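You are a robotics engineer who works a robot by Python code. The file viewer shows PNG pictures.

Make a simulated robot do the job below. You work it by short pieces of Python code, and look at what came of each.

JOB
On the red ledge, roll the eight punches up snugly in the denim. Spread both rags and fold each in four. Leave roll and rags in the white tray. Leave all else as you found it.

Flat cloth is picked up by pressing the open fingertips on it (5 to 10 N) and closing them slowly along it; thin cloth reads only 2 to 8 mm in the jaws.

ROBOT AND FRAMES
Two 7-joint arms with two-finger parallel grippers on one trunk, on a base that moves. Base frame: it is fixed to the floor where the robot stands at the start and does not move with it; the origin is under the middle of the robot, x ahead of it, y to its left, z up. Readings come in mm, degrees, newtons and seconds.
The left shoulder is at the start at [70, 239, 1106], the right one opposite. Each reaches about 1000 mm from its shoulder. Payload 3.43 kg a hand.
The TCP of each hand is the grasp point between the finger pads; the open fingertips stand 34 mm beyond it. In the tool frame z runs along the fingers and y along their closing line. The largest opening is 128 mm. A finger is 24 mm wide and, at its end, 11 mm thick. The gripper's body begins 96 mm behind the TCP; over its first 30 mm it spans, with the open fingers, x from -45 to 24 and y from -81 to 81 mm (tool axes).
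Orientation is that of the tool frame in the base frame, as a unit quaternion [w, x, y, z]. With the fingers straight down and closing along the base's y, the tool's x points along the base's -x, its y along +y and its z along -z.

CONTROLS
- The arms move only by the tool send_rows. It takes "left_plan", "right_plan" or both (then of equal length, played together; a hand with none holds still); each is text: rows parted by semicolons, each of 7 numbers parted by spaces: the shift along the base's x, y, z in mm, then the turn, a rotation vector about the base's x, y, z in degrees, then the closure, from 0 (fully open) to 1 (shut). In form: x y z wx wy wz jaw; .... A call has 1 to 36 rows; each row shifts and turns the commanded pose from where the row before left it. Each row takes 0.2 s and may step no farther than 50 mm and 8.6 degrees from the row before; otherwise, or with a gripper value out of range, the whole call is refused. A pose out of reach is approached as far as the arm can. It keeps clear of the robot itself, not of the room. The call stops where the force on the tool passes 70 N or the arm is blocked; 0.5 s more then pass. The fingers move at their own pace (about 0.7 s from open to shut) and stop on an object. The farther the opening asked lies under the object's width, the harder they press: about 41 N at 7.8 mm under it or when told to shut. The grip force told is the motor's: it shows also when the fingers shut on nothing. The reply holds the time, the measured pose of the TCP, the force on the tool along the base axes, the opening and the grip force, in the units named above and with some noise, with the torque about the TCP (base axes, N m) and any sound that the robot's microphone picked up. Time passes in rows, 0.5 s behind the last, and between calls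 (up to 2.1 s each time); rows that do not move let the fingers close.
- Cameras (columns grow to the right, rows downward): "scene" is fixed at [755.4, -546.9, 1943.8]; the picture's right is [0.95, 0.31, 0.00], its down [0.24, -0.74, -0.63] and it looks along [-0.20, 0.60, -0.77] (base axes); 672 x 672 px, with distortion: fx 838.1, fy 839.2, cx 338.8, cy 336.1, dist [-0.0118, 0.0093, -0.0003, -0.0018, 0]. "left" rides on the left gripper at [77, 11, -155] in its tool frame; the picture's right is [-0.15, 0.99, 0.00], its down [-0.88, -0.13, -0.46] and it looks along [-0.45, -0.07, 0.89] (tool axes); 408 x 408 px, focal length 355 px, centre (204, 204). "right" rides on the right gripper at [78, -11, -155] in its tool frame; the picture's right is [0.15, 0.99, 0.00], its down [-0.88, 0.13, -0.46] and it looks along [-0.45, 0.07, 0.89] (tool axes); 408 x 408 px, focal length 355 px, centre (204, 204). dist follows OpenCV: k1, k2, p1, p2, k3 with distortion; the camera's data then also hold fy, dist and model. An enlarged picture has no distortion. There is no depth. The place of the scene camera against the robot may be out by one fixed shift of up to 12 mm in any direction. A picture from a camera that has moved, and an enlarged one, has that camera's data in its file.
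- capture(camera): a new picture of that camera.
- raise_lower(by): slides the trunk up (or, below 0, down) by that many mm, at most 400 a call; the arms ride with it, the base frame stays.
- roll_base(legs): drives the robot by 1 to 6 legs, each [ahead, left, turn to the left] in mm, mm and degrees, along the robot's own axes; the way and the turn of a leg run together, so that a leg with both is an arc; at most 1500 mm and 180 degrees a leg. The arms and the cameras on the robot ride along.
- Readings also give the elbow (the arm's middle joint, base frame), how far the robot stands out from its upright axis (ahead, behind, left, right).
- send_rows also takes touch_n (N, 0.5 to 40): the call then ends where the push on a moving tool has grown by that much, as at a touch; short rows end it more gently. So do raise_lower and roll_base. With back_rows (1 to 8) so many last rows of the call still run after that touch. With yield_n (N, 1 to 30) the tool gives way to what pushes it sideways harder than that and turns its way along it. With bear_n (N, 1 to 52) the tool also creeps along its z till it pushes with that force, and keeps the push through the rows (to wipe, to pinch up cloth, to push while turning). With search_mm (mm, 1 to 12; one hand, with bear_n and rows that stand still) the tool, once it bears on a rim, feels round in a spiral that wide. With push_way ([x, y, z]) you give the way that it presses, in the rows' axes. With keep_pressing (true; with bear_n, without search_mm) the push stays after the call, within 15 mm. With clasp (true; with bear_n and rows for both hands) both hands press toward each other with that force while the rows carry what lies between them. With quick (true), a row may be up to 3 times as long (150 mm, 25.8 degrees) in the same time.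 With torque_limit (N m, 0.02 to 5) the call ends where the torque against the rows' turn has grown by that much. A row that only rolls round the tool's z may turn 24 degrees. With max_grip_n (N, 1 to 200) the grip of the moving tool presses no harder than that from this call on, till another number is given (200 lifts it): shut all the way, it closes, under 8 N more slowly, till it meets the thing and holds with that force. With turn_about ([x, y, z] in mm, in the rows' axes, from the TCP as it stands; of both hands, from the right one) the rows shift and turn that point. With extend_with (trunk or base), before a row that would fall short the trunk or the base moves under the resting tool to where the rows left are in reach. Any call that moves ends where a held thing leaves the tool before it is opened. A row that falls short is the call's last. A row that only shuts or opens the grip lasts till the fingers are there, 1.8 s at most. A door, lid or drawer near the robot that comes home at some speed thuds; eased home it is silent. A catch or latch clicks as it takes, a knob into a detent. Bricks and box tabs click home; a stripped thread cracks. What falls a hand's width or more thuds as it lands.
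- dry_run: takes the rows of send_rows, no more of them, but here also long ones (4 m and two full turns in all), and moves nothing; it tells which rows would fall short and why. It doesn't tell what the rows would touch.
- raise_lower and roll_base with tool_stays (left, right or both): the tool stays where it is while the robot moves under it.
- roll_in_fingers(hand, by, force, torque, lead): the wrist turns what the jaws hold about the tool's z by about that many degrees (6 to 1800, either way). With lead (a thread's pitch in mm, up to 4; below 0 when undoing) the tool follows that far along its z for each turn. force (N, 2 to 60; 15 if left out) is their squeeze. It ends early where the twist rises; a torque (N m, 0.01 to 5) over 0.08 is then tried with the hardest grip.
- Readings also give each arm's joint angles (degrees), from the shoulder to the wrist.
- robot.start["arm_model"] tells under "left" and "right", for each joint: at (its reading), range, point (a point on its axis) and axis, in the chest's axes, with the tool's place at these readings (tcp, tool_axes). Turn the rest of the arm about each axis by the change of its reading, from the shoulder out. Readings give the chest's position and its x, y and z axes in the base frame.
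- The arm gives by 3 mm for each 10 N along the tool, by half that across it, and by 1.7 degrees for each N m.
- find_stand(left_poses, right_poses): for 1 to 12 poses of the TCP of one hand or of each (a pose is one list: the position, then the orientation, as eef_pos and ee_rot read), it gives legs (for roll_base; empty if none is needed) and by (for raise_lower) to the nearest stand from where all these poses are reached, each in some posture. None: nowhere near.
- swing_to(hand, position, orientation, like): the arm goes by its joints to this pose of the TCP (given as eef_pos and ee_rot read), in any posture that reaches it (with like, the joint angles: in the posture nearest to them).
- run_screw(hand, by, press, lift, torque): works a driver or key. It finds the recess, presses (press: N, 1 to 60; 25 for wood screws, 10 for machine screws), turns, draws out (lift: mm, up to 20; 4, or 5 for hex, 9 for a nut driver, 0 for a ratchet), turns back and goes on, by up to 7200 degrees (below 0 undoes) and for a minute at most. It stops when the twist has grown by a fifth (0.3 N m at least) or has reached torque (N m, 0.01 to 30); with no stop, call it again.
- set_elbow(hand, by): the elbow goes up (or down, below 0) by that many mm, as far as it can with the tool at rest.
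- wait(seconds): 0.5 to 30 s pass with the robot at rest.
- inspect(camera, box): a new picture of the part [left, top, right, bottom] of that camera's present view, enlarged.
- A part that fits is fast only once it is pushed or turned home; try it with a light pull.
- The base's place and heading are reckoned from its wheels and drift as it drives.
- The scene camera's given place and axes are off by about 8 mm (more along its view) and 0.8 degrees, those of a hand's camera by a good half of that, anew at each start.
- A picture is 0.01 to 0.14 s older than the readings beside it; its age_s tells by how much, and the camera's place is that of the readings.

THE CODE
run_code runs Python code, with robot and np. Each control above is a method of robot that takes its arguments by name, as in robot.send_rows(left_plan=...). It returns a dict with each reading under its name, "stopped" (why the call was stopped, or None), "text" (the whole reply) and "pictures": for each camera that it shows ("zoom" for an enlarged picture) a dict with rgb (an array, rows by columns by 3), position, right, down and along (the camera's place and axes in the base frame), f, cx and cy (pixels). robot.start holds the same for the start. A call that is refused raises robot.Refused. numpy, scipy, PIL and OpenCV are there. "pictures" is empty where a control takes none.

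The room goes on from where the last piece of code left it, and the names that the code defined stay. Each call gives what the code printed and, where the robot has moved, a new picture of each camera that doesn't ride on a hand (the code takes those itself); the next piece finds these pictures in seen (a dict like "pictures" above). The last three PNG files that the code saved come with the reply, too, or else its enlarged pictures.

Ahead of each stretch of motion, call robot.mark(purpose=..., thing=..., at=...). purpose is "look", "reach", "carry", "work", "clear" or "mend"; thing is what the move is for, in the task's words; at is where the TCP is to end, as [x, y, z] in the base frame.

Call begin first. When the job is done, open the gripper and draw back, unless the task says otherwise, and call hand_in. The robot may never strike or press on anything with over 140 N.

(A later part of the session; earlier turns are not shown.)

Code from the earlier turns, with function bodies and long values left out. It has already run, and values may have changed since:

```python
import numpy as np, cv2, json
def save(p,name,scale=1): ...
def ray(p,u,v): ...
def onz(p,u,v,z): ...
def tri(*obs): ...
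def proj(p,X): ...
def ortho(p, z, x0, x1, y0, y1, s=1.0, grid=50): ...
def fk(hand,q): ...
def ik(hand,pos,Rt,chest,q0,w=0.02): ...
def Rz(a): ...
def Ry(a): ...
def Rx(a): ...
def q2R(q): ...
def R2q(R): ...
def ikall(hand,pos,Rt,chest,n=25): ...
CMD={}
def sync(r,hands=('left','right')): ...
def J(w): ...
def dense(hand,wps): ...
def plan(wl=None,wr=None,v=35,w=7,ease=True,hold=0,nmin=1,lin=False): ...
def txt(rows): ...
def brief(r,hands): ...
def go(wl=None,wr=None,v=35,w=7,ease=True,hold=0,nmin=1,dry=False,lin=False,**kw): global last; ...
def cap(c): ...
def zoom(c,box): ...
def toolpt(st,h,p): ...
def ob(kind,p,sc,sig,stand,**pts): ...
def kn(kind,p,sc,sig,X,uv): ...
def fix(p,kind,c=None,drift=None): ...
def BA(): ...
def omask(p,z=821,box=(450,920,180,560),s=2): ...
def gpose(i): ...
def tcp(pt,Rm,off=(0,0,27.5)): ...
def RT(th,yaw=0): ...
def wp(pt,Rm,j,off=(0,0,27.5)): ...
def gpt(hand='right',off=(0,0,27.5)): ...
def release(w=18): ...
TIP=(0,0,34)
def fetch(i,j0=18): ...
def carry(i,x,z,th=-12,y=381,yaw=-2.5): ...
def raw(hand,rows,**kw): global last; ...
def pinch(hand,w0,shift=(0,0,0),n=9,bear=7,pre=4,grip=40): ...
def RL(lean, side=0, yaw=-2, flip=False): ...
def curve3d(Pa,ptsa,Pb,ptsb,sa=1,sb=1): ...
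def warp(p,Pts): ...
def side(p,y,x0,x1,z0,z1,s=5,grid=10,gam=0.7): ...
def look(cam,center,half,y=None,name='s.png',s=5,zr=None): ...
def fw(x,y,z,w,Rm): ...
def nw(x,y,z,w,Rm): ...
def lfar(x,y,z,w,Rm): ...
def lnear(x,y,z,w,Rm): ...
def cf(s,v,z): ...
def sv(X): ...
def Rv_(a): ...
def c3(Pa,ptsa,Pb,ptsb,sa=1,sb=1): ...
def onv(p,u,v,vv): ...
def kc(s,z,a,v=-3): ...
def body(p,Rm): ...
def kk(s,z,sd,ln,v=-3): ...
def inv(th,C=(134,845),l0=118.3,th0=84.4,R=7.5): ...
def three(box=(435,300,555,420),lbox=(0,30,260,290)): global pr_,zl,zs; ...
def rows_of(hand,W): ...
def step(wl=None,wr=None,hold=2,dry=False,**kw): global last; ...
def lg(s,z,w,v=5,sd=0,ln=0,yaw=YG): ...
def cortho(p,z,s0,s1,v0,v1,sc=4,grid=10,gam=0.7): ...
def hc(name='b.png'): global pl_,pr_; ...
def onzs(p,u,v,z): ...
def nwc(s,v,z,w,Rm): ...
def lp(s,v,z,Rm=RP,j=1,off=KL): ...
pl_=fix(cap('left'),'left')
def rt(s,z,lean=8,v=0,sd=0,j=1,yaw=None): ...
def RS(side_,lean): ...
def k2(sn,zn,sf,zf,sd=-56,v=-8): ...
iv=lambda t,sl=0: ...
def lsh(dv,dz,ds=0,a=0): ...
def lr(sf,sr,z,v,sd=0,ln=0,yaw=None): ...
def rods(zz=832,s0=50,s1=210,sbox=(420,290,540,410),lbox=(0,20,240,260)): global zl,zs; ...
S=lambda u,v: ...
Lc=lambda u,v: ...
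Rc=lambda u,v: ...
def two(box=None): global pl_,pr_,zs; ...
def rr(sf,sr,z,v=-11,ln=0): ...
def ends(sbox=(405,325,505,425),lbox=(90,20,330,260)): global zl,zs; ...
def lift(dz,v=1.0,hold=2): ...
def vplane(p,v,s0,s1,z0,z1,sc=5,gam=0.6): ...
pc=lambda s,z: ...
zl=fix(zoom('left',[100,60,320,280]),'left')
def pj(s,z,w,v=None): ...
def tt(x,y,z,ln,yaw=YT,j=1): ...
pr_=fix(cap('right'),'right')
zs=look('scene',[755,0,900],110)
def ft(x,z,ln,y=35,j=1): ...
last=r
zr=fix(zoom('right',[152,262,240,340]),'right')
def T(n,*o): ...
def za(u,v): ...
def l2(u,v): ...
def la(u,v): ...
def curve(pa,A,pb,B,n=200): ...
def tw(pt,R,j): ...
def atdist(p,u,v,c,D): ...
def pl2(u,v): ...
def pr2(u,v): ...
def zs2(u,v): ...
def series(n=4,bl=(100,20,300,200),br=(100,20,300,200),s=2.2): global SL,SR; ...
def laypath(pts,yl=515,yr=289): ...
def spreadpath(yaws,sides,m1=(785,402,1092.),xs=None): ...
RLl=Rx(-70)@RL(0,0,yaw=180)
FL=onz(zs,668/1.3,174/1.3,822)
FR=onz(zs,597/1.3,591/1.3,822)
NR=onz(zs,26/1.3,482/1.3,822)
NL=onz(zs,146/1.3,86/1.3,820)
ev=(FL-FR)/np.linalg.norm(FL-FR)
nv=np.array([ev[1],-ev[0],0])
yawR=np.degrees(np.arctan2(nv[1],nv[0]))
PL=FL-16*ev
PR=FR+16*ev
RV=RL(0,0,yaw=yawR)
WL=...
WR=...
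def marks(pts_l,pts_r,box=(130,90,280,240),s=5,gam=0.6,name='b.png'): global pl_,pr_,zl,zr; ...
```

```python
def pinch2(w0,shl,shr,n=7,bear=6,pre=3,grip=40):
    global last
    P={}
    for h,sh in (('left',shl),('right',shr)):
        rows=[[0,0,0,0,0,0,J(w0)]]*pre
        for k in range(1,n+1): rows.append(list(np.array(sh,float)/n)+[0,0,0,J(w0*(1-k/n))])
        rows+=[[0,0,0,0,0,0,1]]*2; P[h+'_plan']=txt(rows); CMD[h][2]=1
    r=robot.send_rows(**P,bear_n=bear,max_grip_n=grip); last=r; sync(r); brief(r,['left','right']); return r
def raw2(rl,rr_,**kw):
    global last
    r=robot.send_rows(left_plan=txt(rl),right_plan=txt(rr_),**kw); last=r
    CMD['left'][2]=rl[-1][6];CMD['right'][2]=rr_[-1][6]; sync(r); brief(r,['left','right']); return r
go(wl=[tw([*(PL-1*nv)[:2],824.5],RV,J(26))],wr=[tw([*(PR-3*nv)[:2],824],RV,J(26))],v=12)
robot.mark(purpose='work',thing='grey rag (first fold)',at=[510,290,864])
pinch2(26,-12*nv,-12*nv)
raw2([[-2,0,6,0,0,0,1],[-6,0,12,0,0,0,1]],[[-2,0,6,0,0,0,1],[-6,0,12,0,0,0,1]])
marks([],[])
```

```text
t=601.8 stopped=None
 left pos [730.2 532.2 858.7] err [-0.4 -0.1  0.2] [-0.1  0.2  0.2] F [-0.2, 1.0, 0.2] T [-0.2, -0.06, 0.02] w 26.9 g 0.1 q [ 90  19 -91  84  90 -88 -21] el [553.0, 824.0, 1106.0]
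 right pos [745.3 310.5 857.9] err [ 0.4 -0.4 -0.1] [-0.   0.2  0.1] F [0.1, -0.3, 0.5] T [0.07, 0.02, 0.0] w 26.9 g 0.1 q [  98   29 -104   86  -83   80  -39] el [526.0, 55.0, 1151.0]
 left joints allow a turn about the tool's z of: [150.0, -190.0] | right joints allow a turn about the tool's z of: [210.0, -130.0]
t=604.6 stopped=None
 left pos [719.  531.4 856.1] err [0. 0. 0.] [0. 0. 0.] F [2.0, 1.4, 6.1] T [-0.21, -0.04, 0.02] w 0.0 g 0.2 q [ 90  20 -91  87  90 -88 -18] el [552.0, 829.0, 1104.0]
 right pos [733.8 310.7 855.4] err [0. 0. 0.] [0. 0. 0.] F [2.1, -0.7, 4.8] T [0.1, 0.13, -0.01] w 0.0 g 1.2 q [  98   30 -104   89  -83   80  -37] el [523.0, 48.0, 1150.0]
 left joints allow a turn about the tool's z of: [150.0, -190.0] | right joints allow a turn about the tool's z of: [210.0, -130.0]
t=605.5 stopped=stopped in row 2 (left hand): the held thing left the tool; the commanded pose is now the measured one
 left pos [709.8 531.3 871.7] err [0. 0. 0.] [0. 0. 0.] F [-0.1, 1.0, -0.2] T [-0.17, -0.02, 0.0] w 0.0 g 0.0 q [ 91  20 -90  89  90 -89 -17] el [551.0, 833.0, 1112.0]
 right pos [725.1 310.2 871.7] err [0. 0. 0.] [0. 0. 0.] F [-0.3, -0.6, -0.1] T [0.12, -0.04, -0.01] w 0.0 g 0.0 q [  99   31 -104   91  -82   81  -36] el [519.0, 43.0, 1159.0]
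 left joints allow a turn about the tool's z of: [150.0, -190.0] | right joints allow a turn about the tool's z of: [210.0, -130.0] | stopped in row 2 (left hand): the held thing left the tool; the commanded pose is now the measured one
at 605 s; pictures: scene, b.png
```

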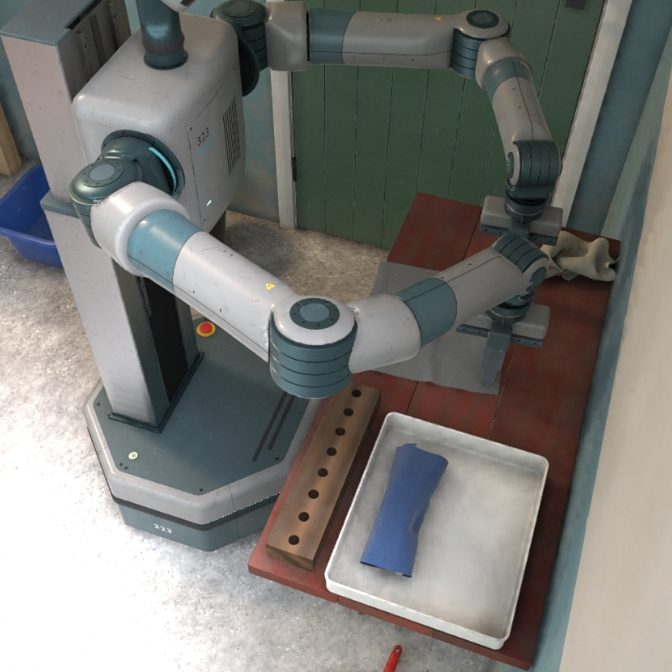

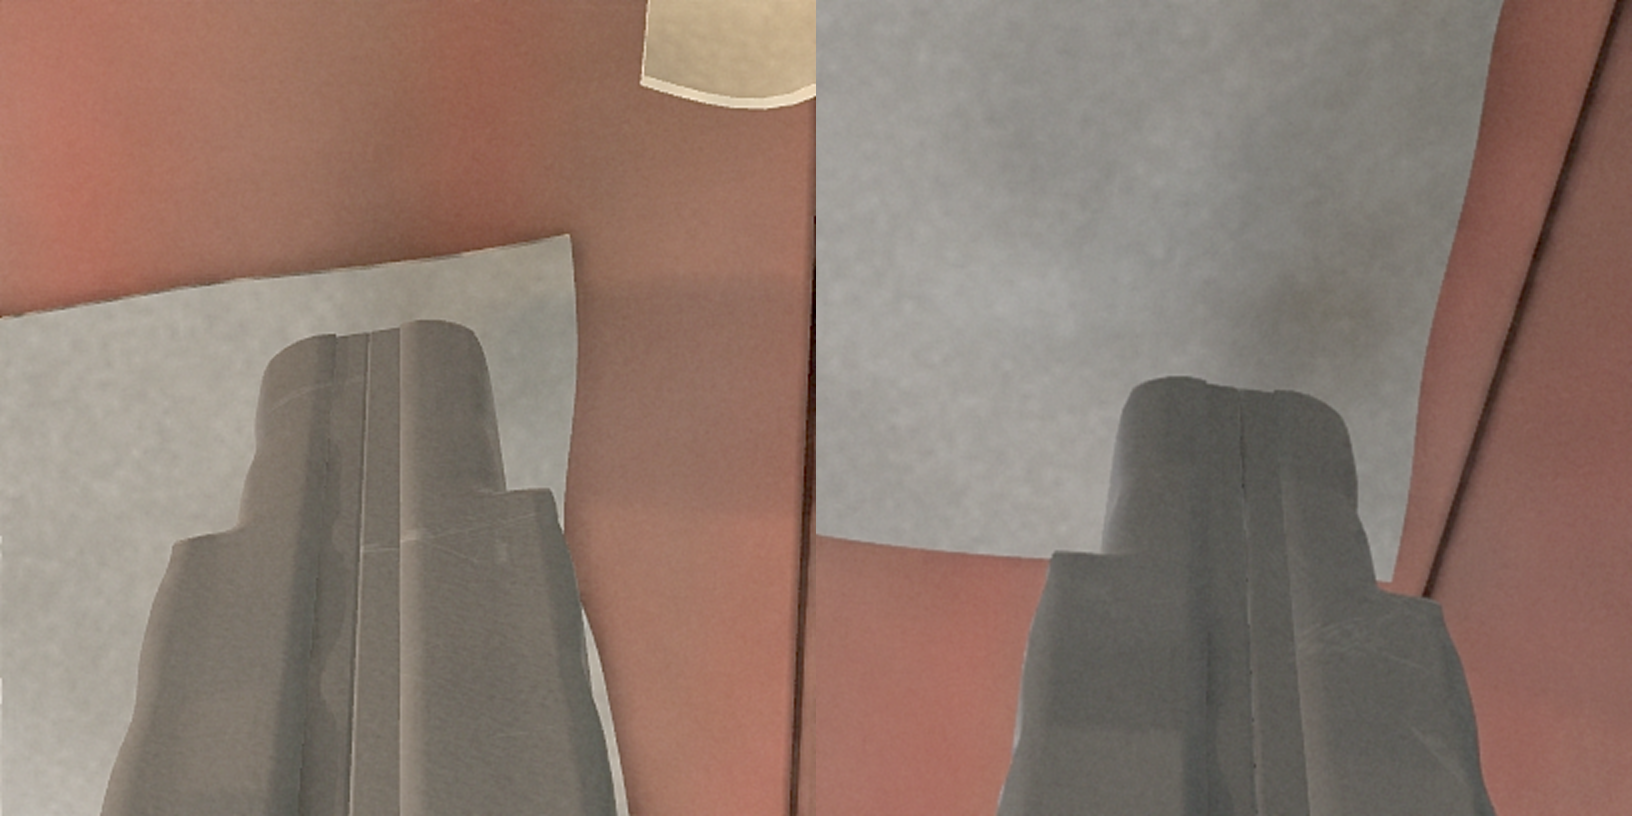

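```python
def zl2(u,v): return (zl,u/2,v/2)
def zr2(u,v): return (zr,(u-816)/2,v/2)
FL=onz(*zl2(570,235),822);FR=onz(*zr2(1392,581),822);print(FL,FR,onz(*zl2(572,440),822),onz(*zr2(1412,470),822))
ev=(FL-FR)/np.linalg.norm(FL-FR);nv=np.array([ev[1],-ev[0],0]);yawR=np.degrees(np.arctan2(nv[1],nv[0]));print(yawR)
robot.mark(purpose='mend',thing='grey rag (far corners)',at=[725,310,858])
PL=FL-16*ev;PR=FR+16*ev
W0=42
RV=RL(-1.5,0,yaw=yawR)
cl=PL-(W0/2+3)*nv;cr=PR-(W0/2+3.5)*nv
go(wl=[tw([*cl[:2],836],RV,J(W0)),tw([*cl[:2],825],RV,J(W0))],wr=[tw([*cr[:2],836],RV,J(W0)),tw([*cr[:2],824.5],RV,J(W0))],v=[0.7,8],ease=False)
marks([],[],box=(120,80,300,260))
```

```text
[730.4 547.8 822. ] [747.9 297.7 822. ] [729.9 524.  822. ] [746.4 311.4 822. ]
3.9994693344227397
t=607.1 stopped=None
 left pos [708.9 529.8 858.1] err [ 0.5 -0.4 -0.9] [ 0.1  0.  -0. ] F [-0.2, 1.2, 0.2] T [-0.21, -0.06, 0.02] w 42.2 g 0.0 q [ 90  20 -91  88  91 -90 -18] el [552.0, 829.0, 1103.0]
 right pos [724.2 312.  858.4] err [ 1.  -0.  -0.1] [-0.1 -0.2  0.2] F [0.2, -0.4, 0.5] T [0.06, 0.04, -0.01] w 42.2 g 0.1 q [  98   31 -104   90  -82   81  -36] el [522.0, 47.0, 1151.0]
 left joints allow a turn about the tool's z of: [150.0, -190.0] | right joints allow a turn about the tool's z of: [210.0, -130.0]
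at 607 s; pictures: scene, b.png
```

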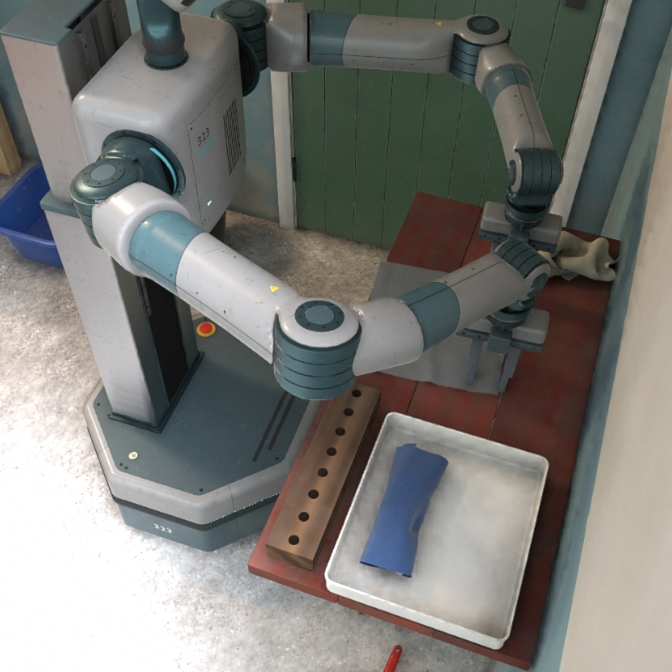

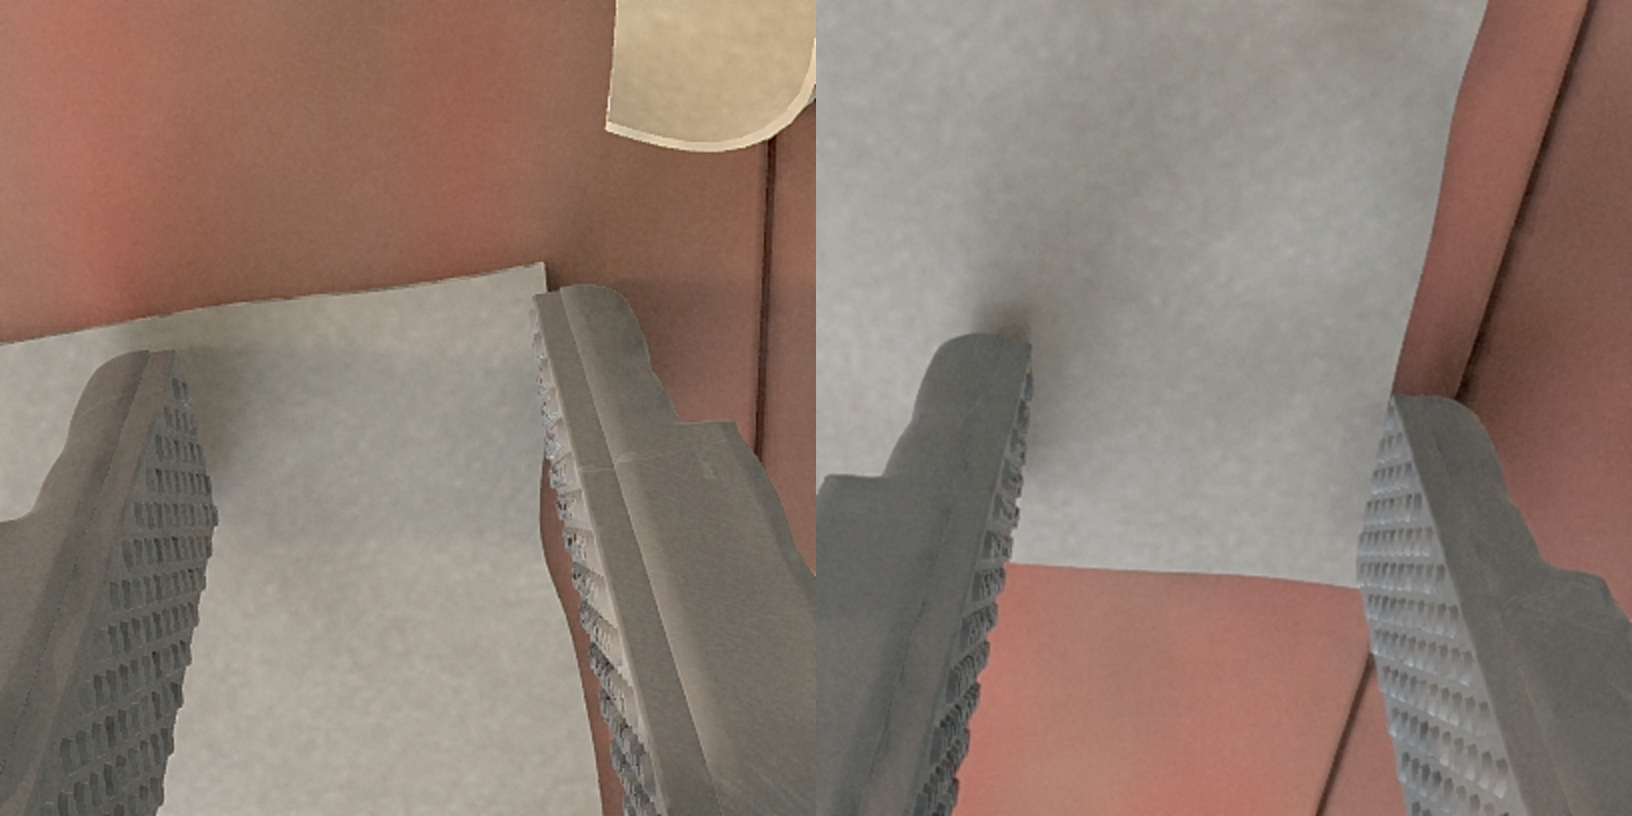

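```python
robot.mark(purpose='work',thing='grey rag (first fold)',at=[510,290,864])
pinch2(42,-19*nv,-19*nv,n=10,bear=7,pre=3,grip=25)
marks([],[],box=(120,80,300,260))
```

```text
t=610.4 stopped=None
 left pos [691.  528.8 856.1] err [0. 0. 0.] [0. 0. 0.] F [2.0, 0.3, 6.7] T [-0.13, -0.14, 0.01] w 2.4 g 25.5 q [ 89  21 -90  92  90 -89 -15] el [549.0, 837.0, 1100.0]
 right pos [704.6 311.7 855.4] err [0. 0. 0.] [0. 0. 0.] F [2.0, 0.1, 6.7] T [0.04, -0.01, -0.02] w 2.4 g 25.1 q [  98   32 -104   95  -84   80  -33] el [517.0, 36.0, 1150.0]
 left joints allow a turn about the tool's z of: [150.0, -180.0] | right joints allow a turn about the tool's z of: [220.0, -130.0]
at 610 s; pictures: scene, b.png
```

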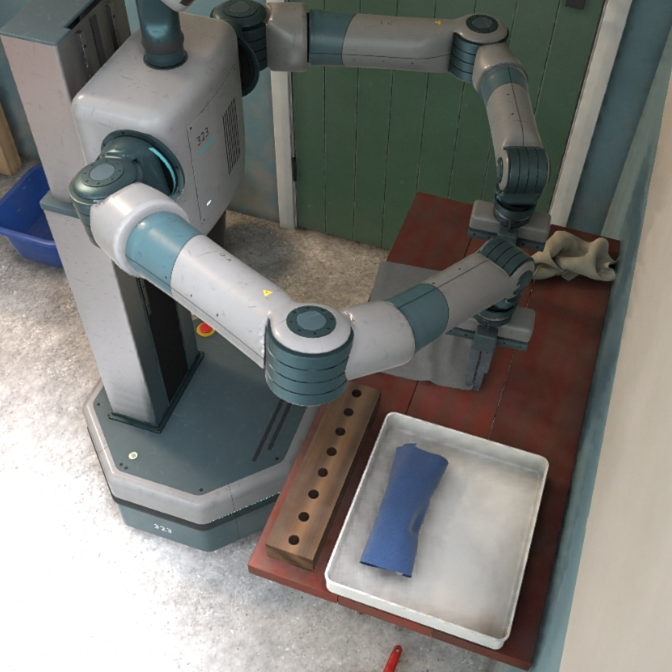

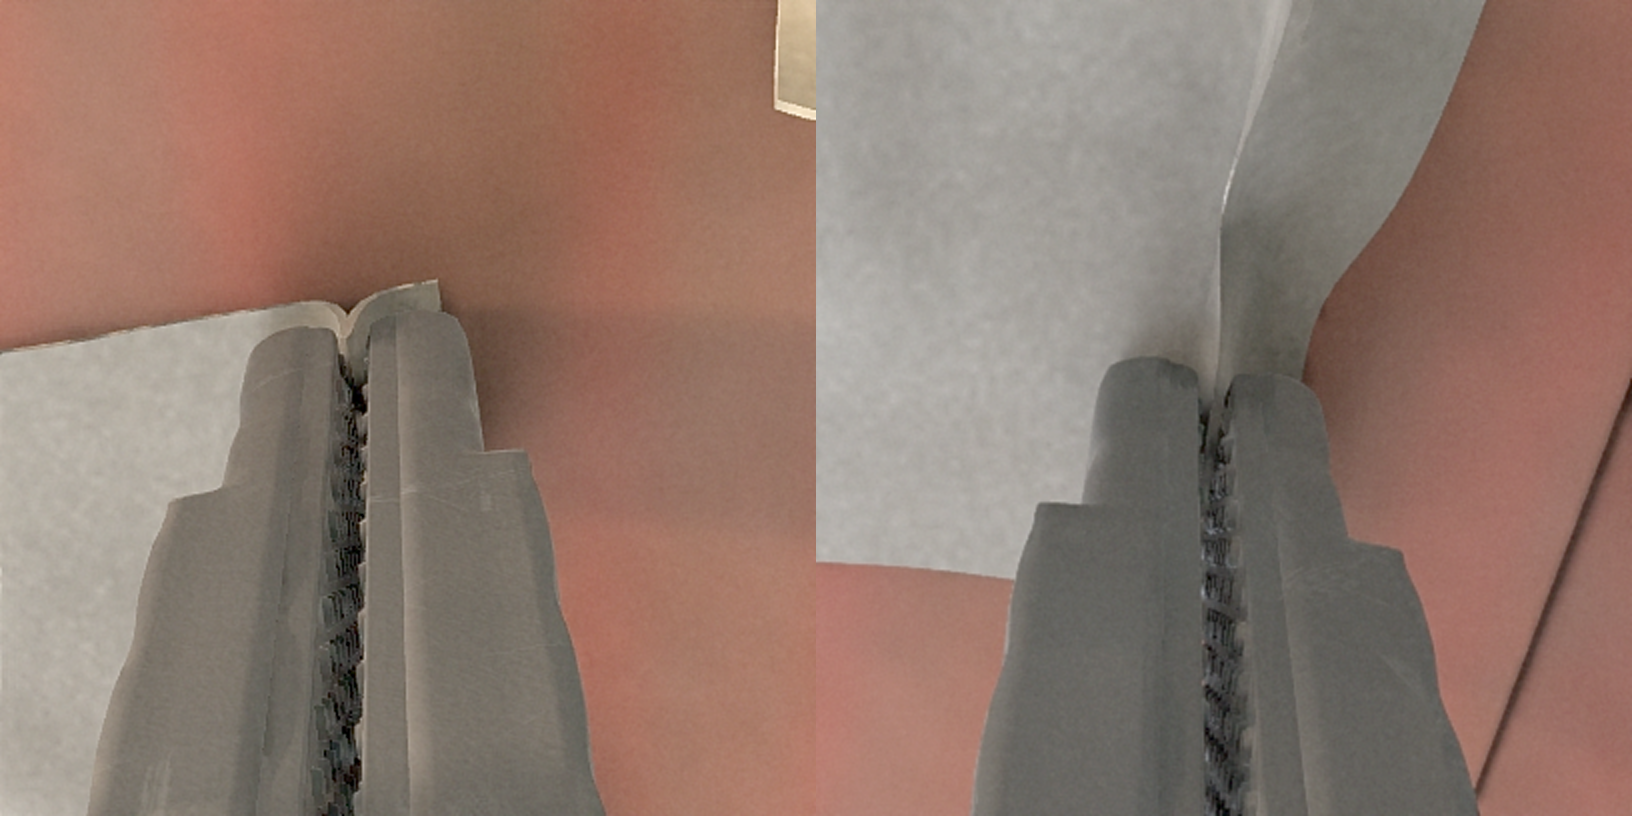

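```python
P0l=gpt('left',TIP).copy();P0r=gpt('right',TIP).copy();print(P0l,P0r)
def fw(P0,s,h,ln,j=1,dv=0,s0=212): 
    p=P0+(s-s0)*nv+dv*ev;p[2]=822+h; return tw(p,RL(ln,0,yaw=yawR),j)
FP=[(209,12,-1),(186,42,1),(152,72,4),(120,78,7),(88,56,9),(66,32,10)]
go(wl=[fw(P0l,*f) for f in FP],wr=[fw(P0r,*f) for f in FP],v=[8,16,18,18,18,14],hold=1)
two([340,240,530,430])
```

```text
[690.2 528.6 822.1] [704.  311.7 821.4]
t=613.9 stopped=None
 left pos [537.  518.  883.9] err [-1.7  0.  -3.6] [0.3 0.3 0.3] F [0.1, 0.8, -0.9] T [-0.12, 0.02, -0.02] w 2.4 g 25.3 q [ 93  22 -91 127  83 -92  19] el [545.0, 849.0, 1129.0]
 right pos [552.1 300.2 884.2] err [-0.3 -0.9 -3.3] [-0.   0.7 -0.1] F [0.0, -0.5, 0.8] T [0.11, 0.07, 0.01] w 2.4 g 24.4 q [ 103   43 -104  133  -96   79   -4] el [467.0, -32.0, 1176.0]
 left joints allow a turn about the tool's z of: [190.0, -160.0] | right joints allow a turn about the tool's z of: [170.0, -170.0]
at 614 s; pictures: scene, b.png, a.png
```

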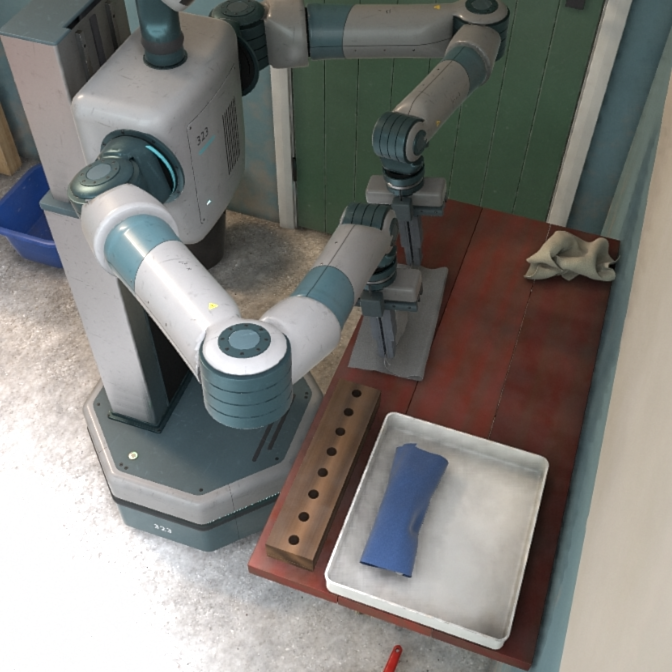

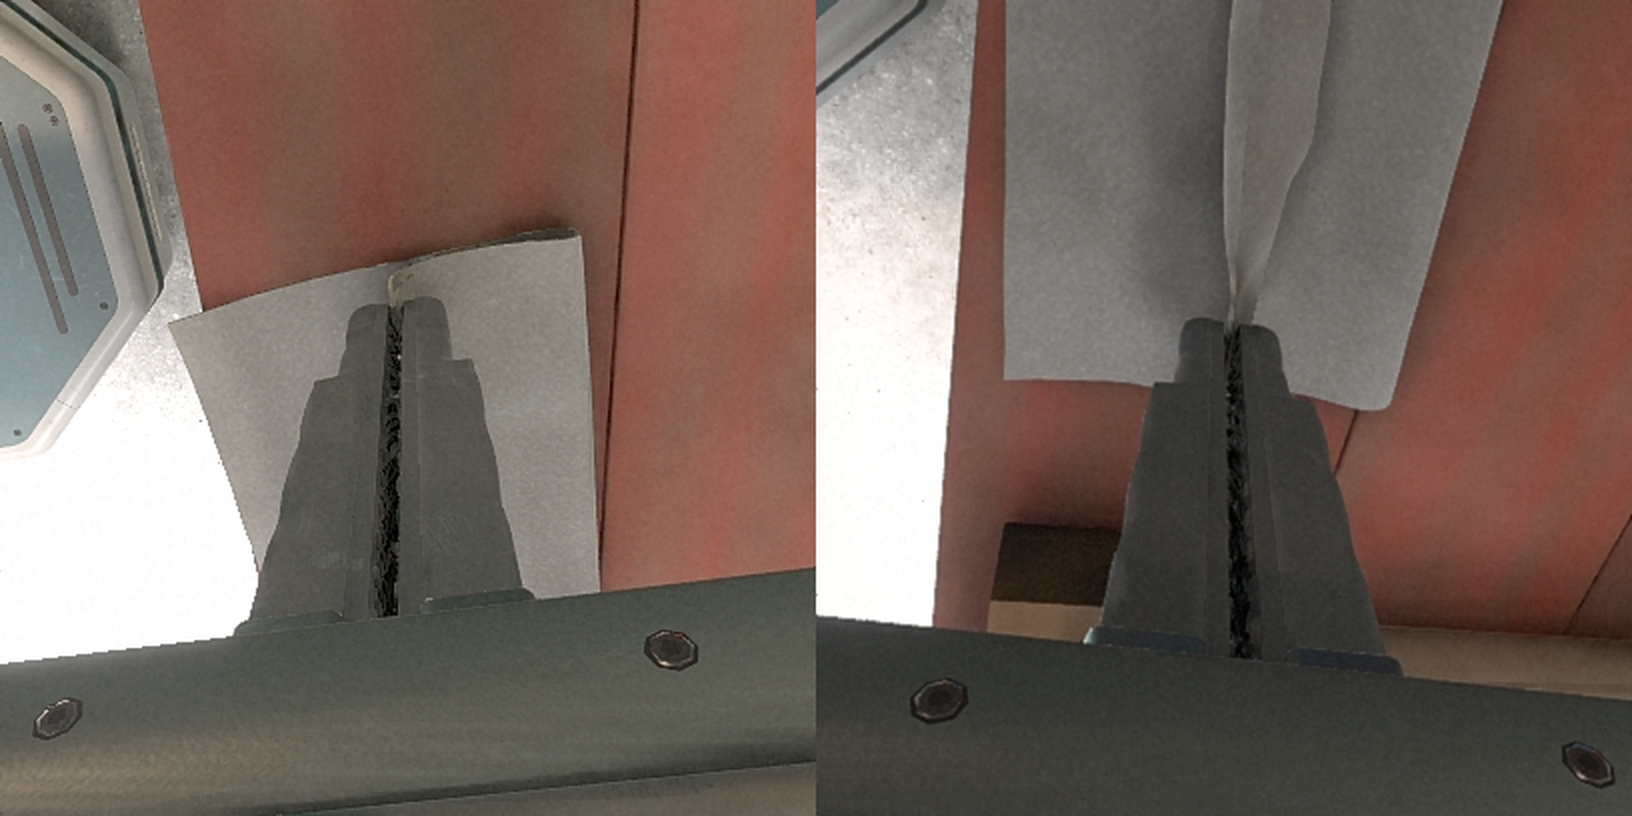

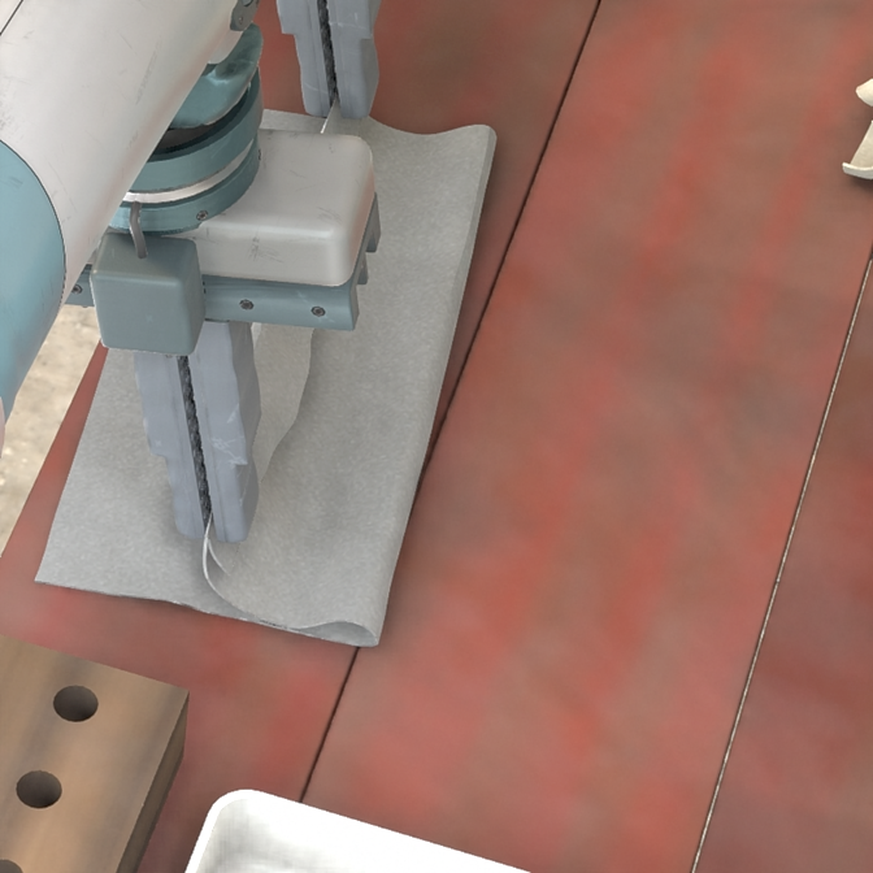

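```python
NL=onz(*pl2(169,322),820);NR=onz(*pr2(1004,379),822);print(NL,NR)
nl=onz(*pl2(581,234),828);nr=onz(*pr2(1392,402),828);print(nl,nr,(nl-NL)@nv,(nr-NR)@nv,(nl-NL)@ev,(nr-NR)@ev)
print(onz(zs,36/1.3,581/1.3,822),onz(zs,378/1.3,640/1.3,828),onz(zs,496/1.3,135/1.3,828))
for h,N in (('left',NL),('right',NR)):
    t=np.array(last[h+'_eef_pos'])+q2R(last[h+'_ee_rot'])@np.array(TIP);print(h,t,(t-N)@nv,(t-N)@ev)
z1=fix(zoom('scene',[362,335,430,403]),'scene'); save((255*(z1['rgb']/255.)**0.8).astype(np.uint8),'a.png',1.4)
```

```text
[474.9 524.4 820. ] [496.9 272.8 822. ]
[604.  538.1 828. ] [623.7 284.7 828. ] 129.83771163548892 127.30610061469632 4.725339196172713 3.040016174762912
[498.1 272.8 822. ] [624.5 283.1 828. ] [603.3 542.4 828. ]
left [542.7 518.6 850.4] 67.30859661250739 -10.48950592302294
right [557.6 300.6 850.6] 62.413545174919264 23.455102597840828
at 614 s; pictures: a.png
```

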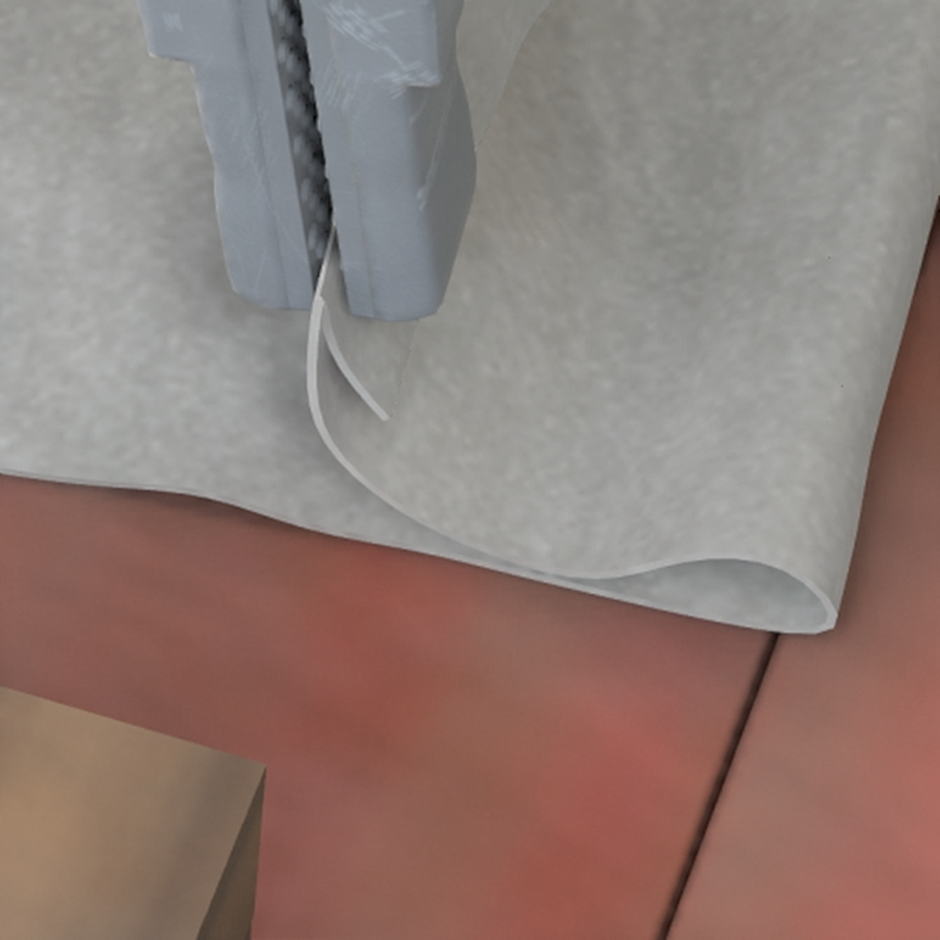

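```python
def resync(hs=('left','right')):
    for h in hs: CMD[h][0]=np.array(last[h+'_eef_pos'],float)
def rel(h,ds,dv,z,ln,j):
    p=gpt(h,TIP)+ds*nv+dv*ev;p[2]=z;return tw(p,RL(ln,0,yaw=yawR),j)
resync()
go(wl=[rel('left',-14,-4,839,11,1),rel('left',-25,-6,832,12,1)],wr=[rel('right',-11,-4,839,11,1),rel('right',-20,-7,832,12,1)],v=8)
go(wl=[rel('left',-14,0,833,9,J(30))],wr=[rel('right',-14,0,833,9,J(30))],v=4,hold=2,ease=False)
two([340,240,530,430])
```

```text
t=615.8 stopped=None
 left pos [511.9 510.2 865.2] err [ 0.6  0.  -0.1] [0.4 0.4 0.1] F [0.2, 0.7, -0.9] T [-0.08, 0.0, -0.02] w 2.4 g 25.7 q [ 92  20 -93 131  79 -92  25] el [551.0, 830.9, 1117.0]
 right pos [531.7 291.6 864.6] err [ 0.2 -0.1 -0.7] [-0.3  0.5 -0.1] F [0.8, 0.2, 0.5] T [-0.02, 0.17, 0.0] w 2.4 g 25.2 q [ 101   45 -105  138 -102   79    1] el [462.0, -42.0, 1161.0]
 left joints allow a turn about the tool's z of: [200.0, -150.0] | right joints allow a turn about the tool's z of: [170.0, -170.0]
t=617.1 stopped=None
 left pos [499.  509.7 866.5] err [-0.1  0.4 -0.1] [0.5 0.1 0.2] F [0.0, 0.8, -1.1] T [-0.11, -0.02, -0.02] w 29.6 g 0.0 q [ 91  20 -92 131  82 -92  26] el [551.0, 831.0, 1115.0]
 right pos [519.  290.8 865.8] err [-0.3 -0.1 -0.8] [-0.2  0.4 -0.1] F [0.6, -0.1, 0.6] T [0.03, 0.12, 0.0] w 29.6 g 0.2 q [ 102   45 -106  138  -99   79    0] el [461.0, -41.0, 1166.0]
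 left joints allow a turn about the tool's z of: [200.0, -150.0] | right joints allow a turn about the tool's z of: [170.0, -170.0]
at 617 s; pictures: scene, b.png, a.png
```

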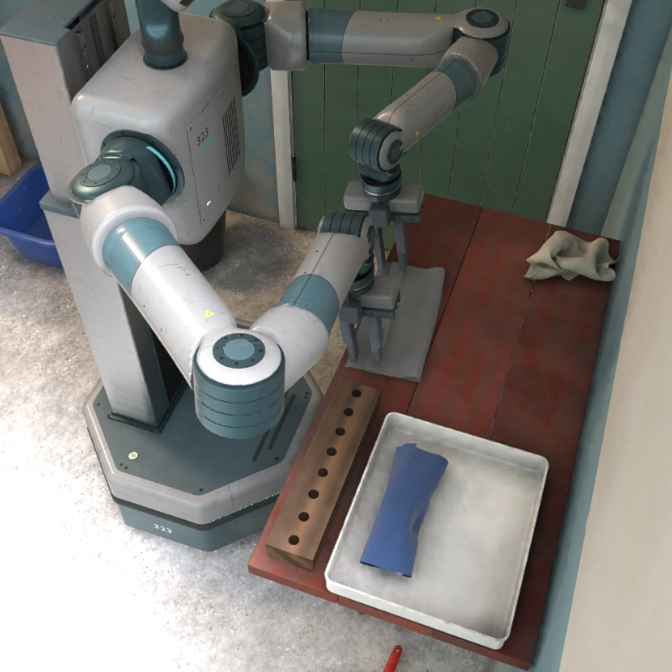

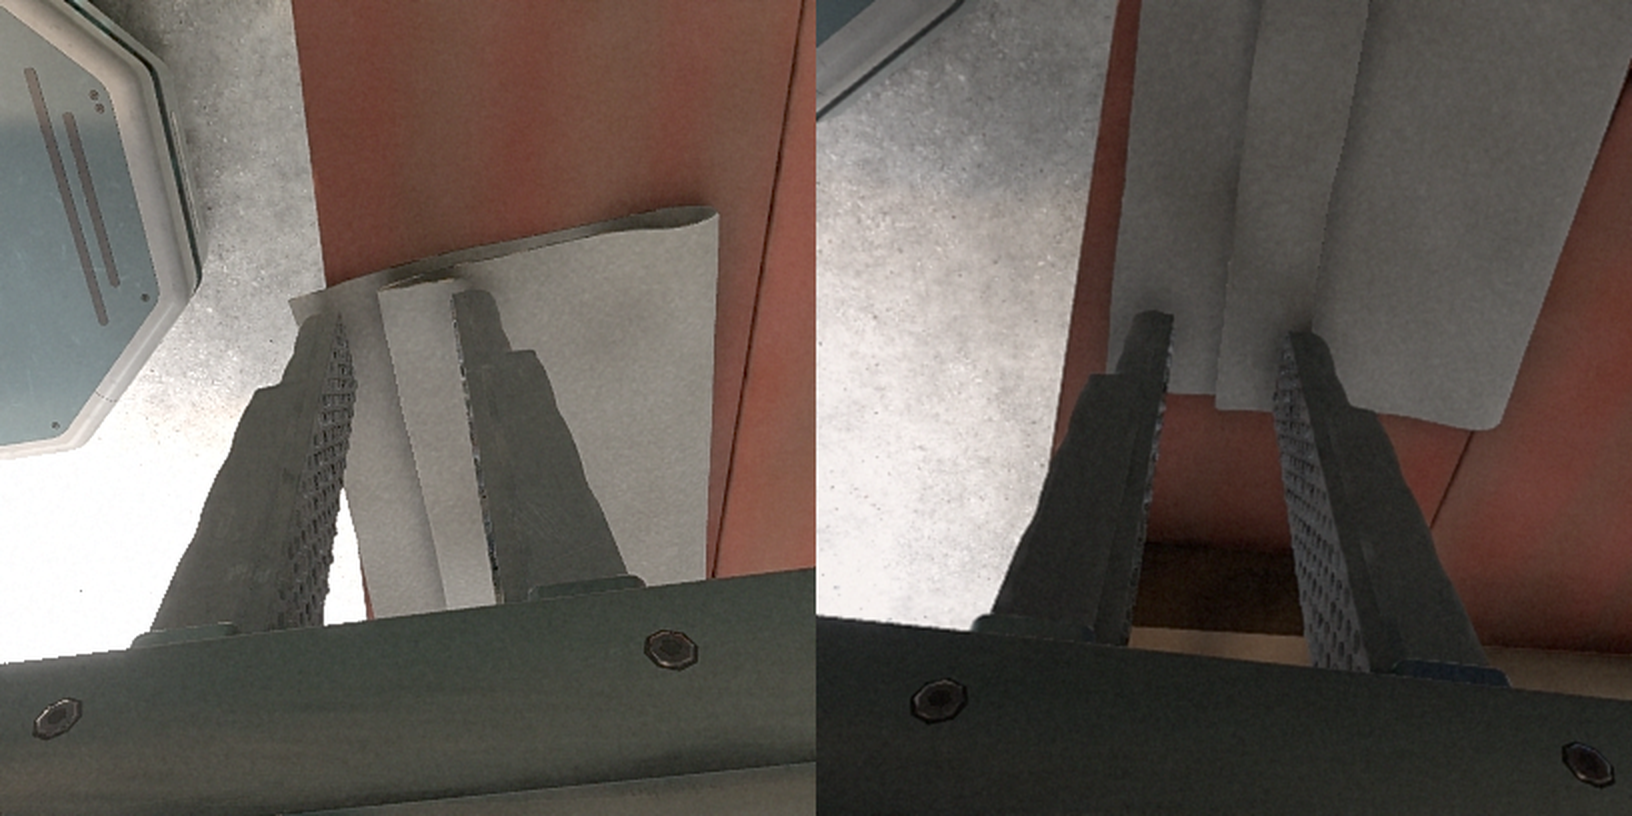

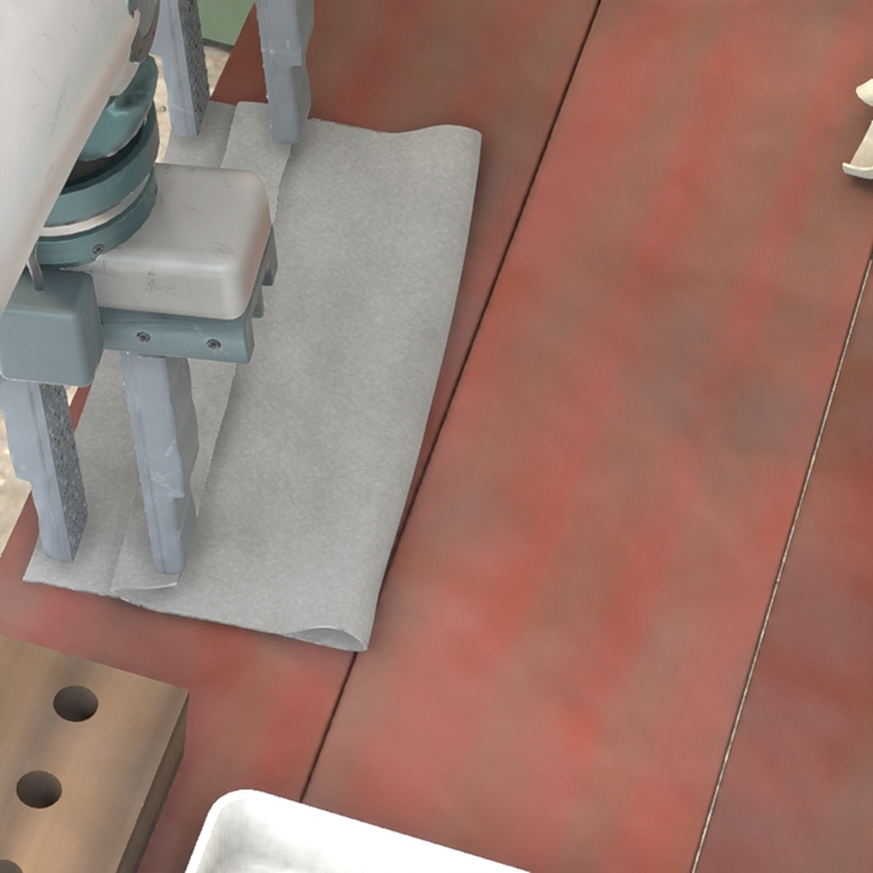

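```python
z1=fix(zoom('scene',[340,330,400,390]),'scene'); save((255*(z1['rgb']/255.)**0.8).astype(np.uint8),'a.png',1.5)
zl=fix(zoom('left',[175,105,255,185]),'left');zr=fix(zoom('right',[185,140,265,220]),'right')
save(np.hstack([(255*(p['rgb']/255.)**0.6).astype(np.uint8) for p in (zl,zr)]),'b.png',2)
```

```text
at 617 s; pictures: a.png, b.png
```

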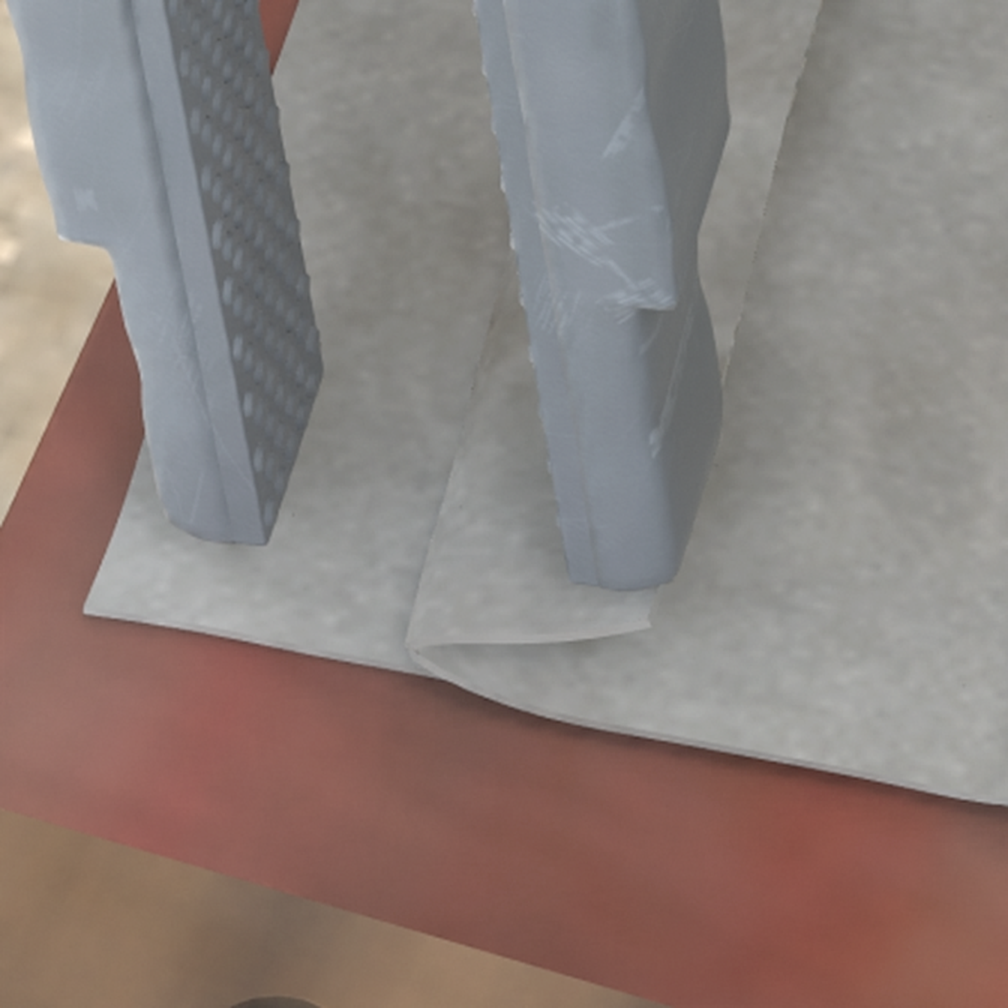

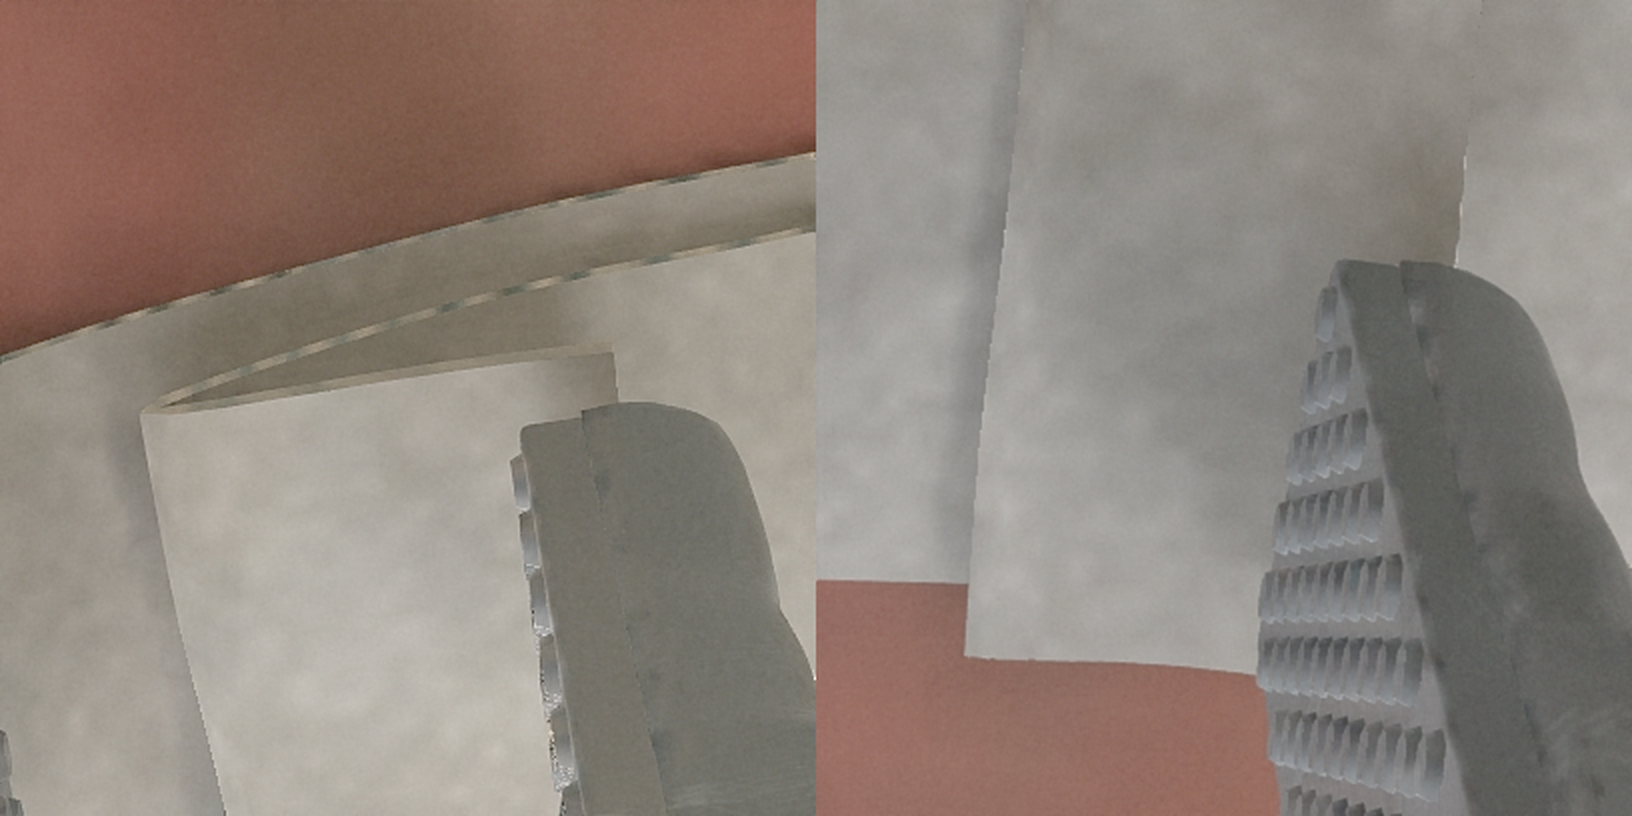

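```python
robot.mark(purpose='clear',thing='grey rag (first fold)',at=[520,291,885])
go(wl=[rel('left',2,0,850,7,J(36))],wr=[rel('right',2,0,850,7,J(36))],v=6,hold=2,ease=False)
two([330,240,490,400])
```

```text
t=618.4 stopped=None
 left pos [502.6 510.1 883.7] err [ 0.3  0.5 -0. ] [0.1 0.4 0.1] F [-0.5, 0.5, -1.4] T [-0.11, -0.13, -0.02] w 34.3 g 0.0 q [ 92  21 -90 130  86 -92  23] el [549.0, 837.0, 1124.0]
 right pos [522.5 290.6 883.1] err [ 0.1 -0.5 -0.6] [-0.   0.4 -0.1] F [0.1, -0.2, -0.2] T [0.04, 0.02, -0.02] w 34.3 g 0.1 q [ 104   45 -104  136  -93   80   -3] el [458.0, -42.0, 1176.0]
 left joints allow a turn about the tool's z of: [190.0, -150.0] | right joints allow a turn about the tool's z of: [170.0, -170.0]
at 618 s; pictures: scene, b.png, a.png
```

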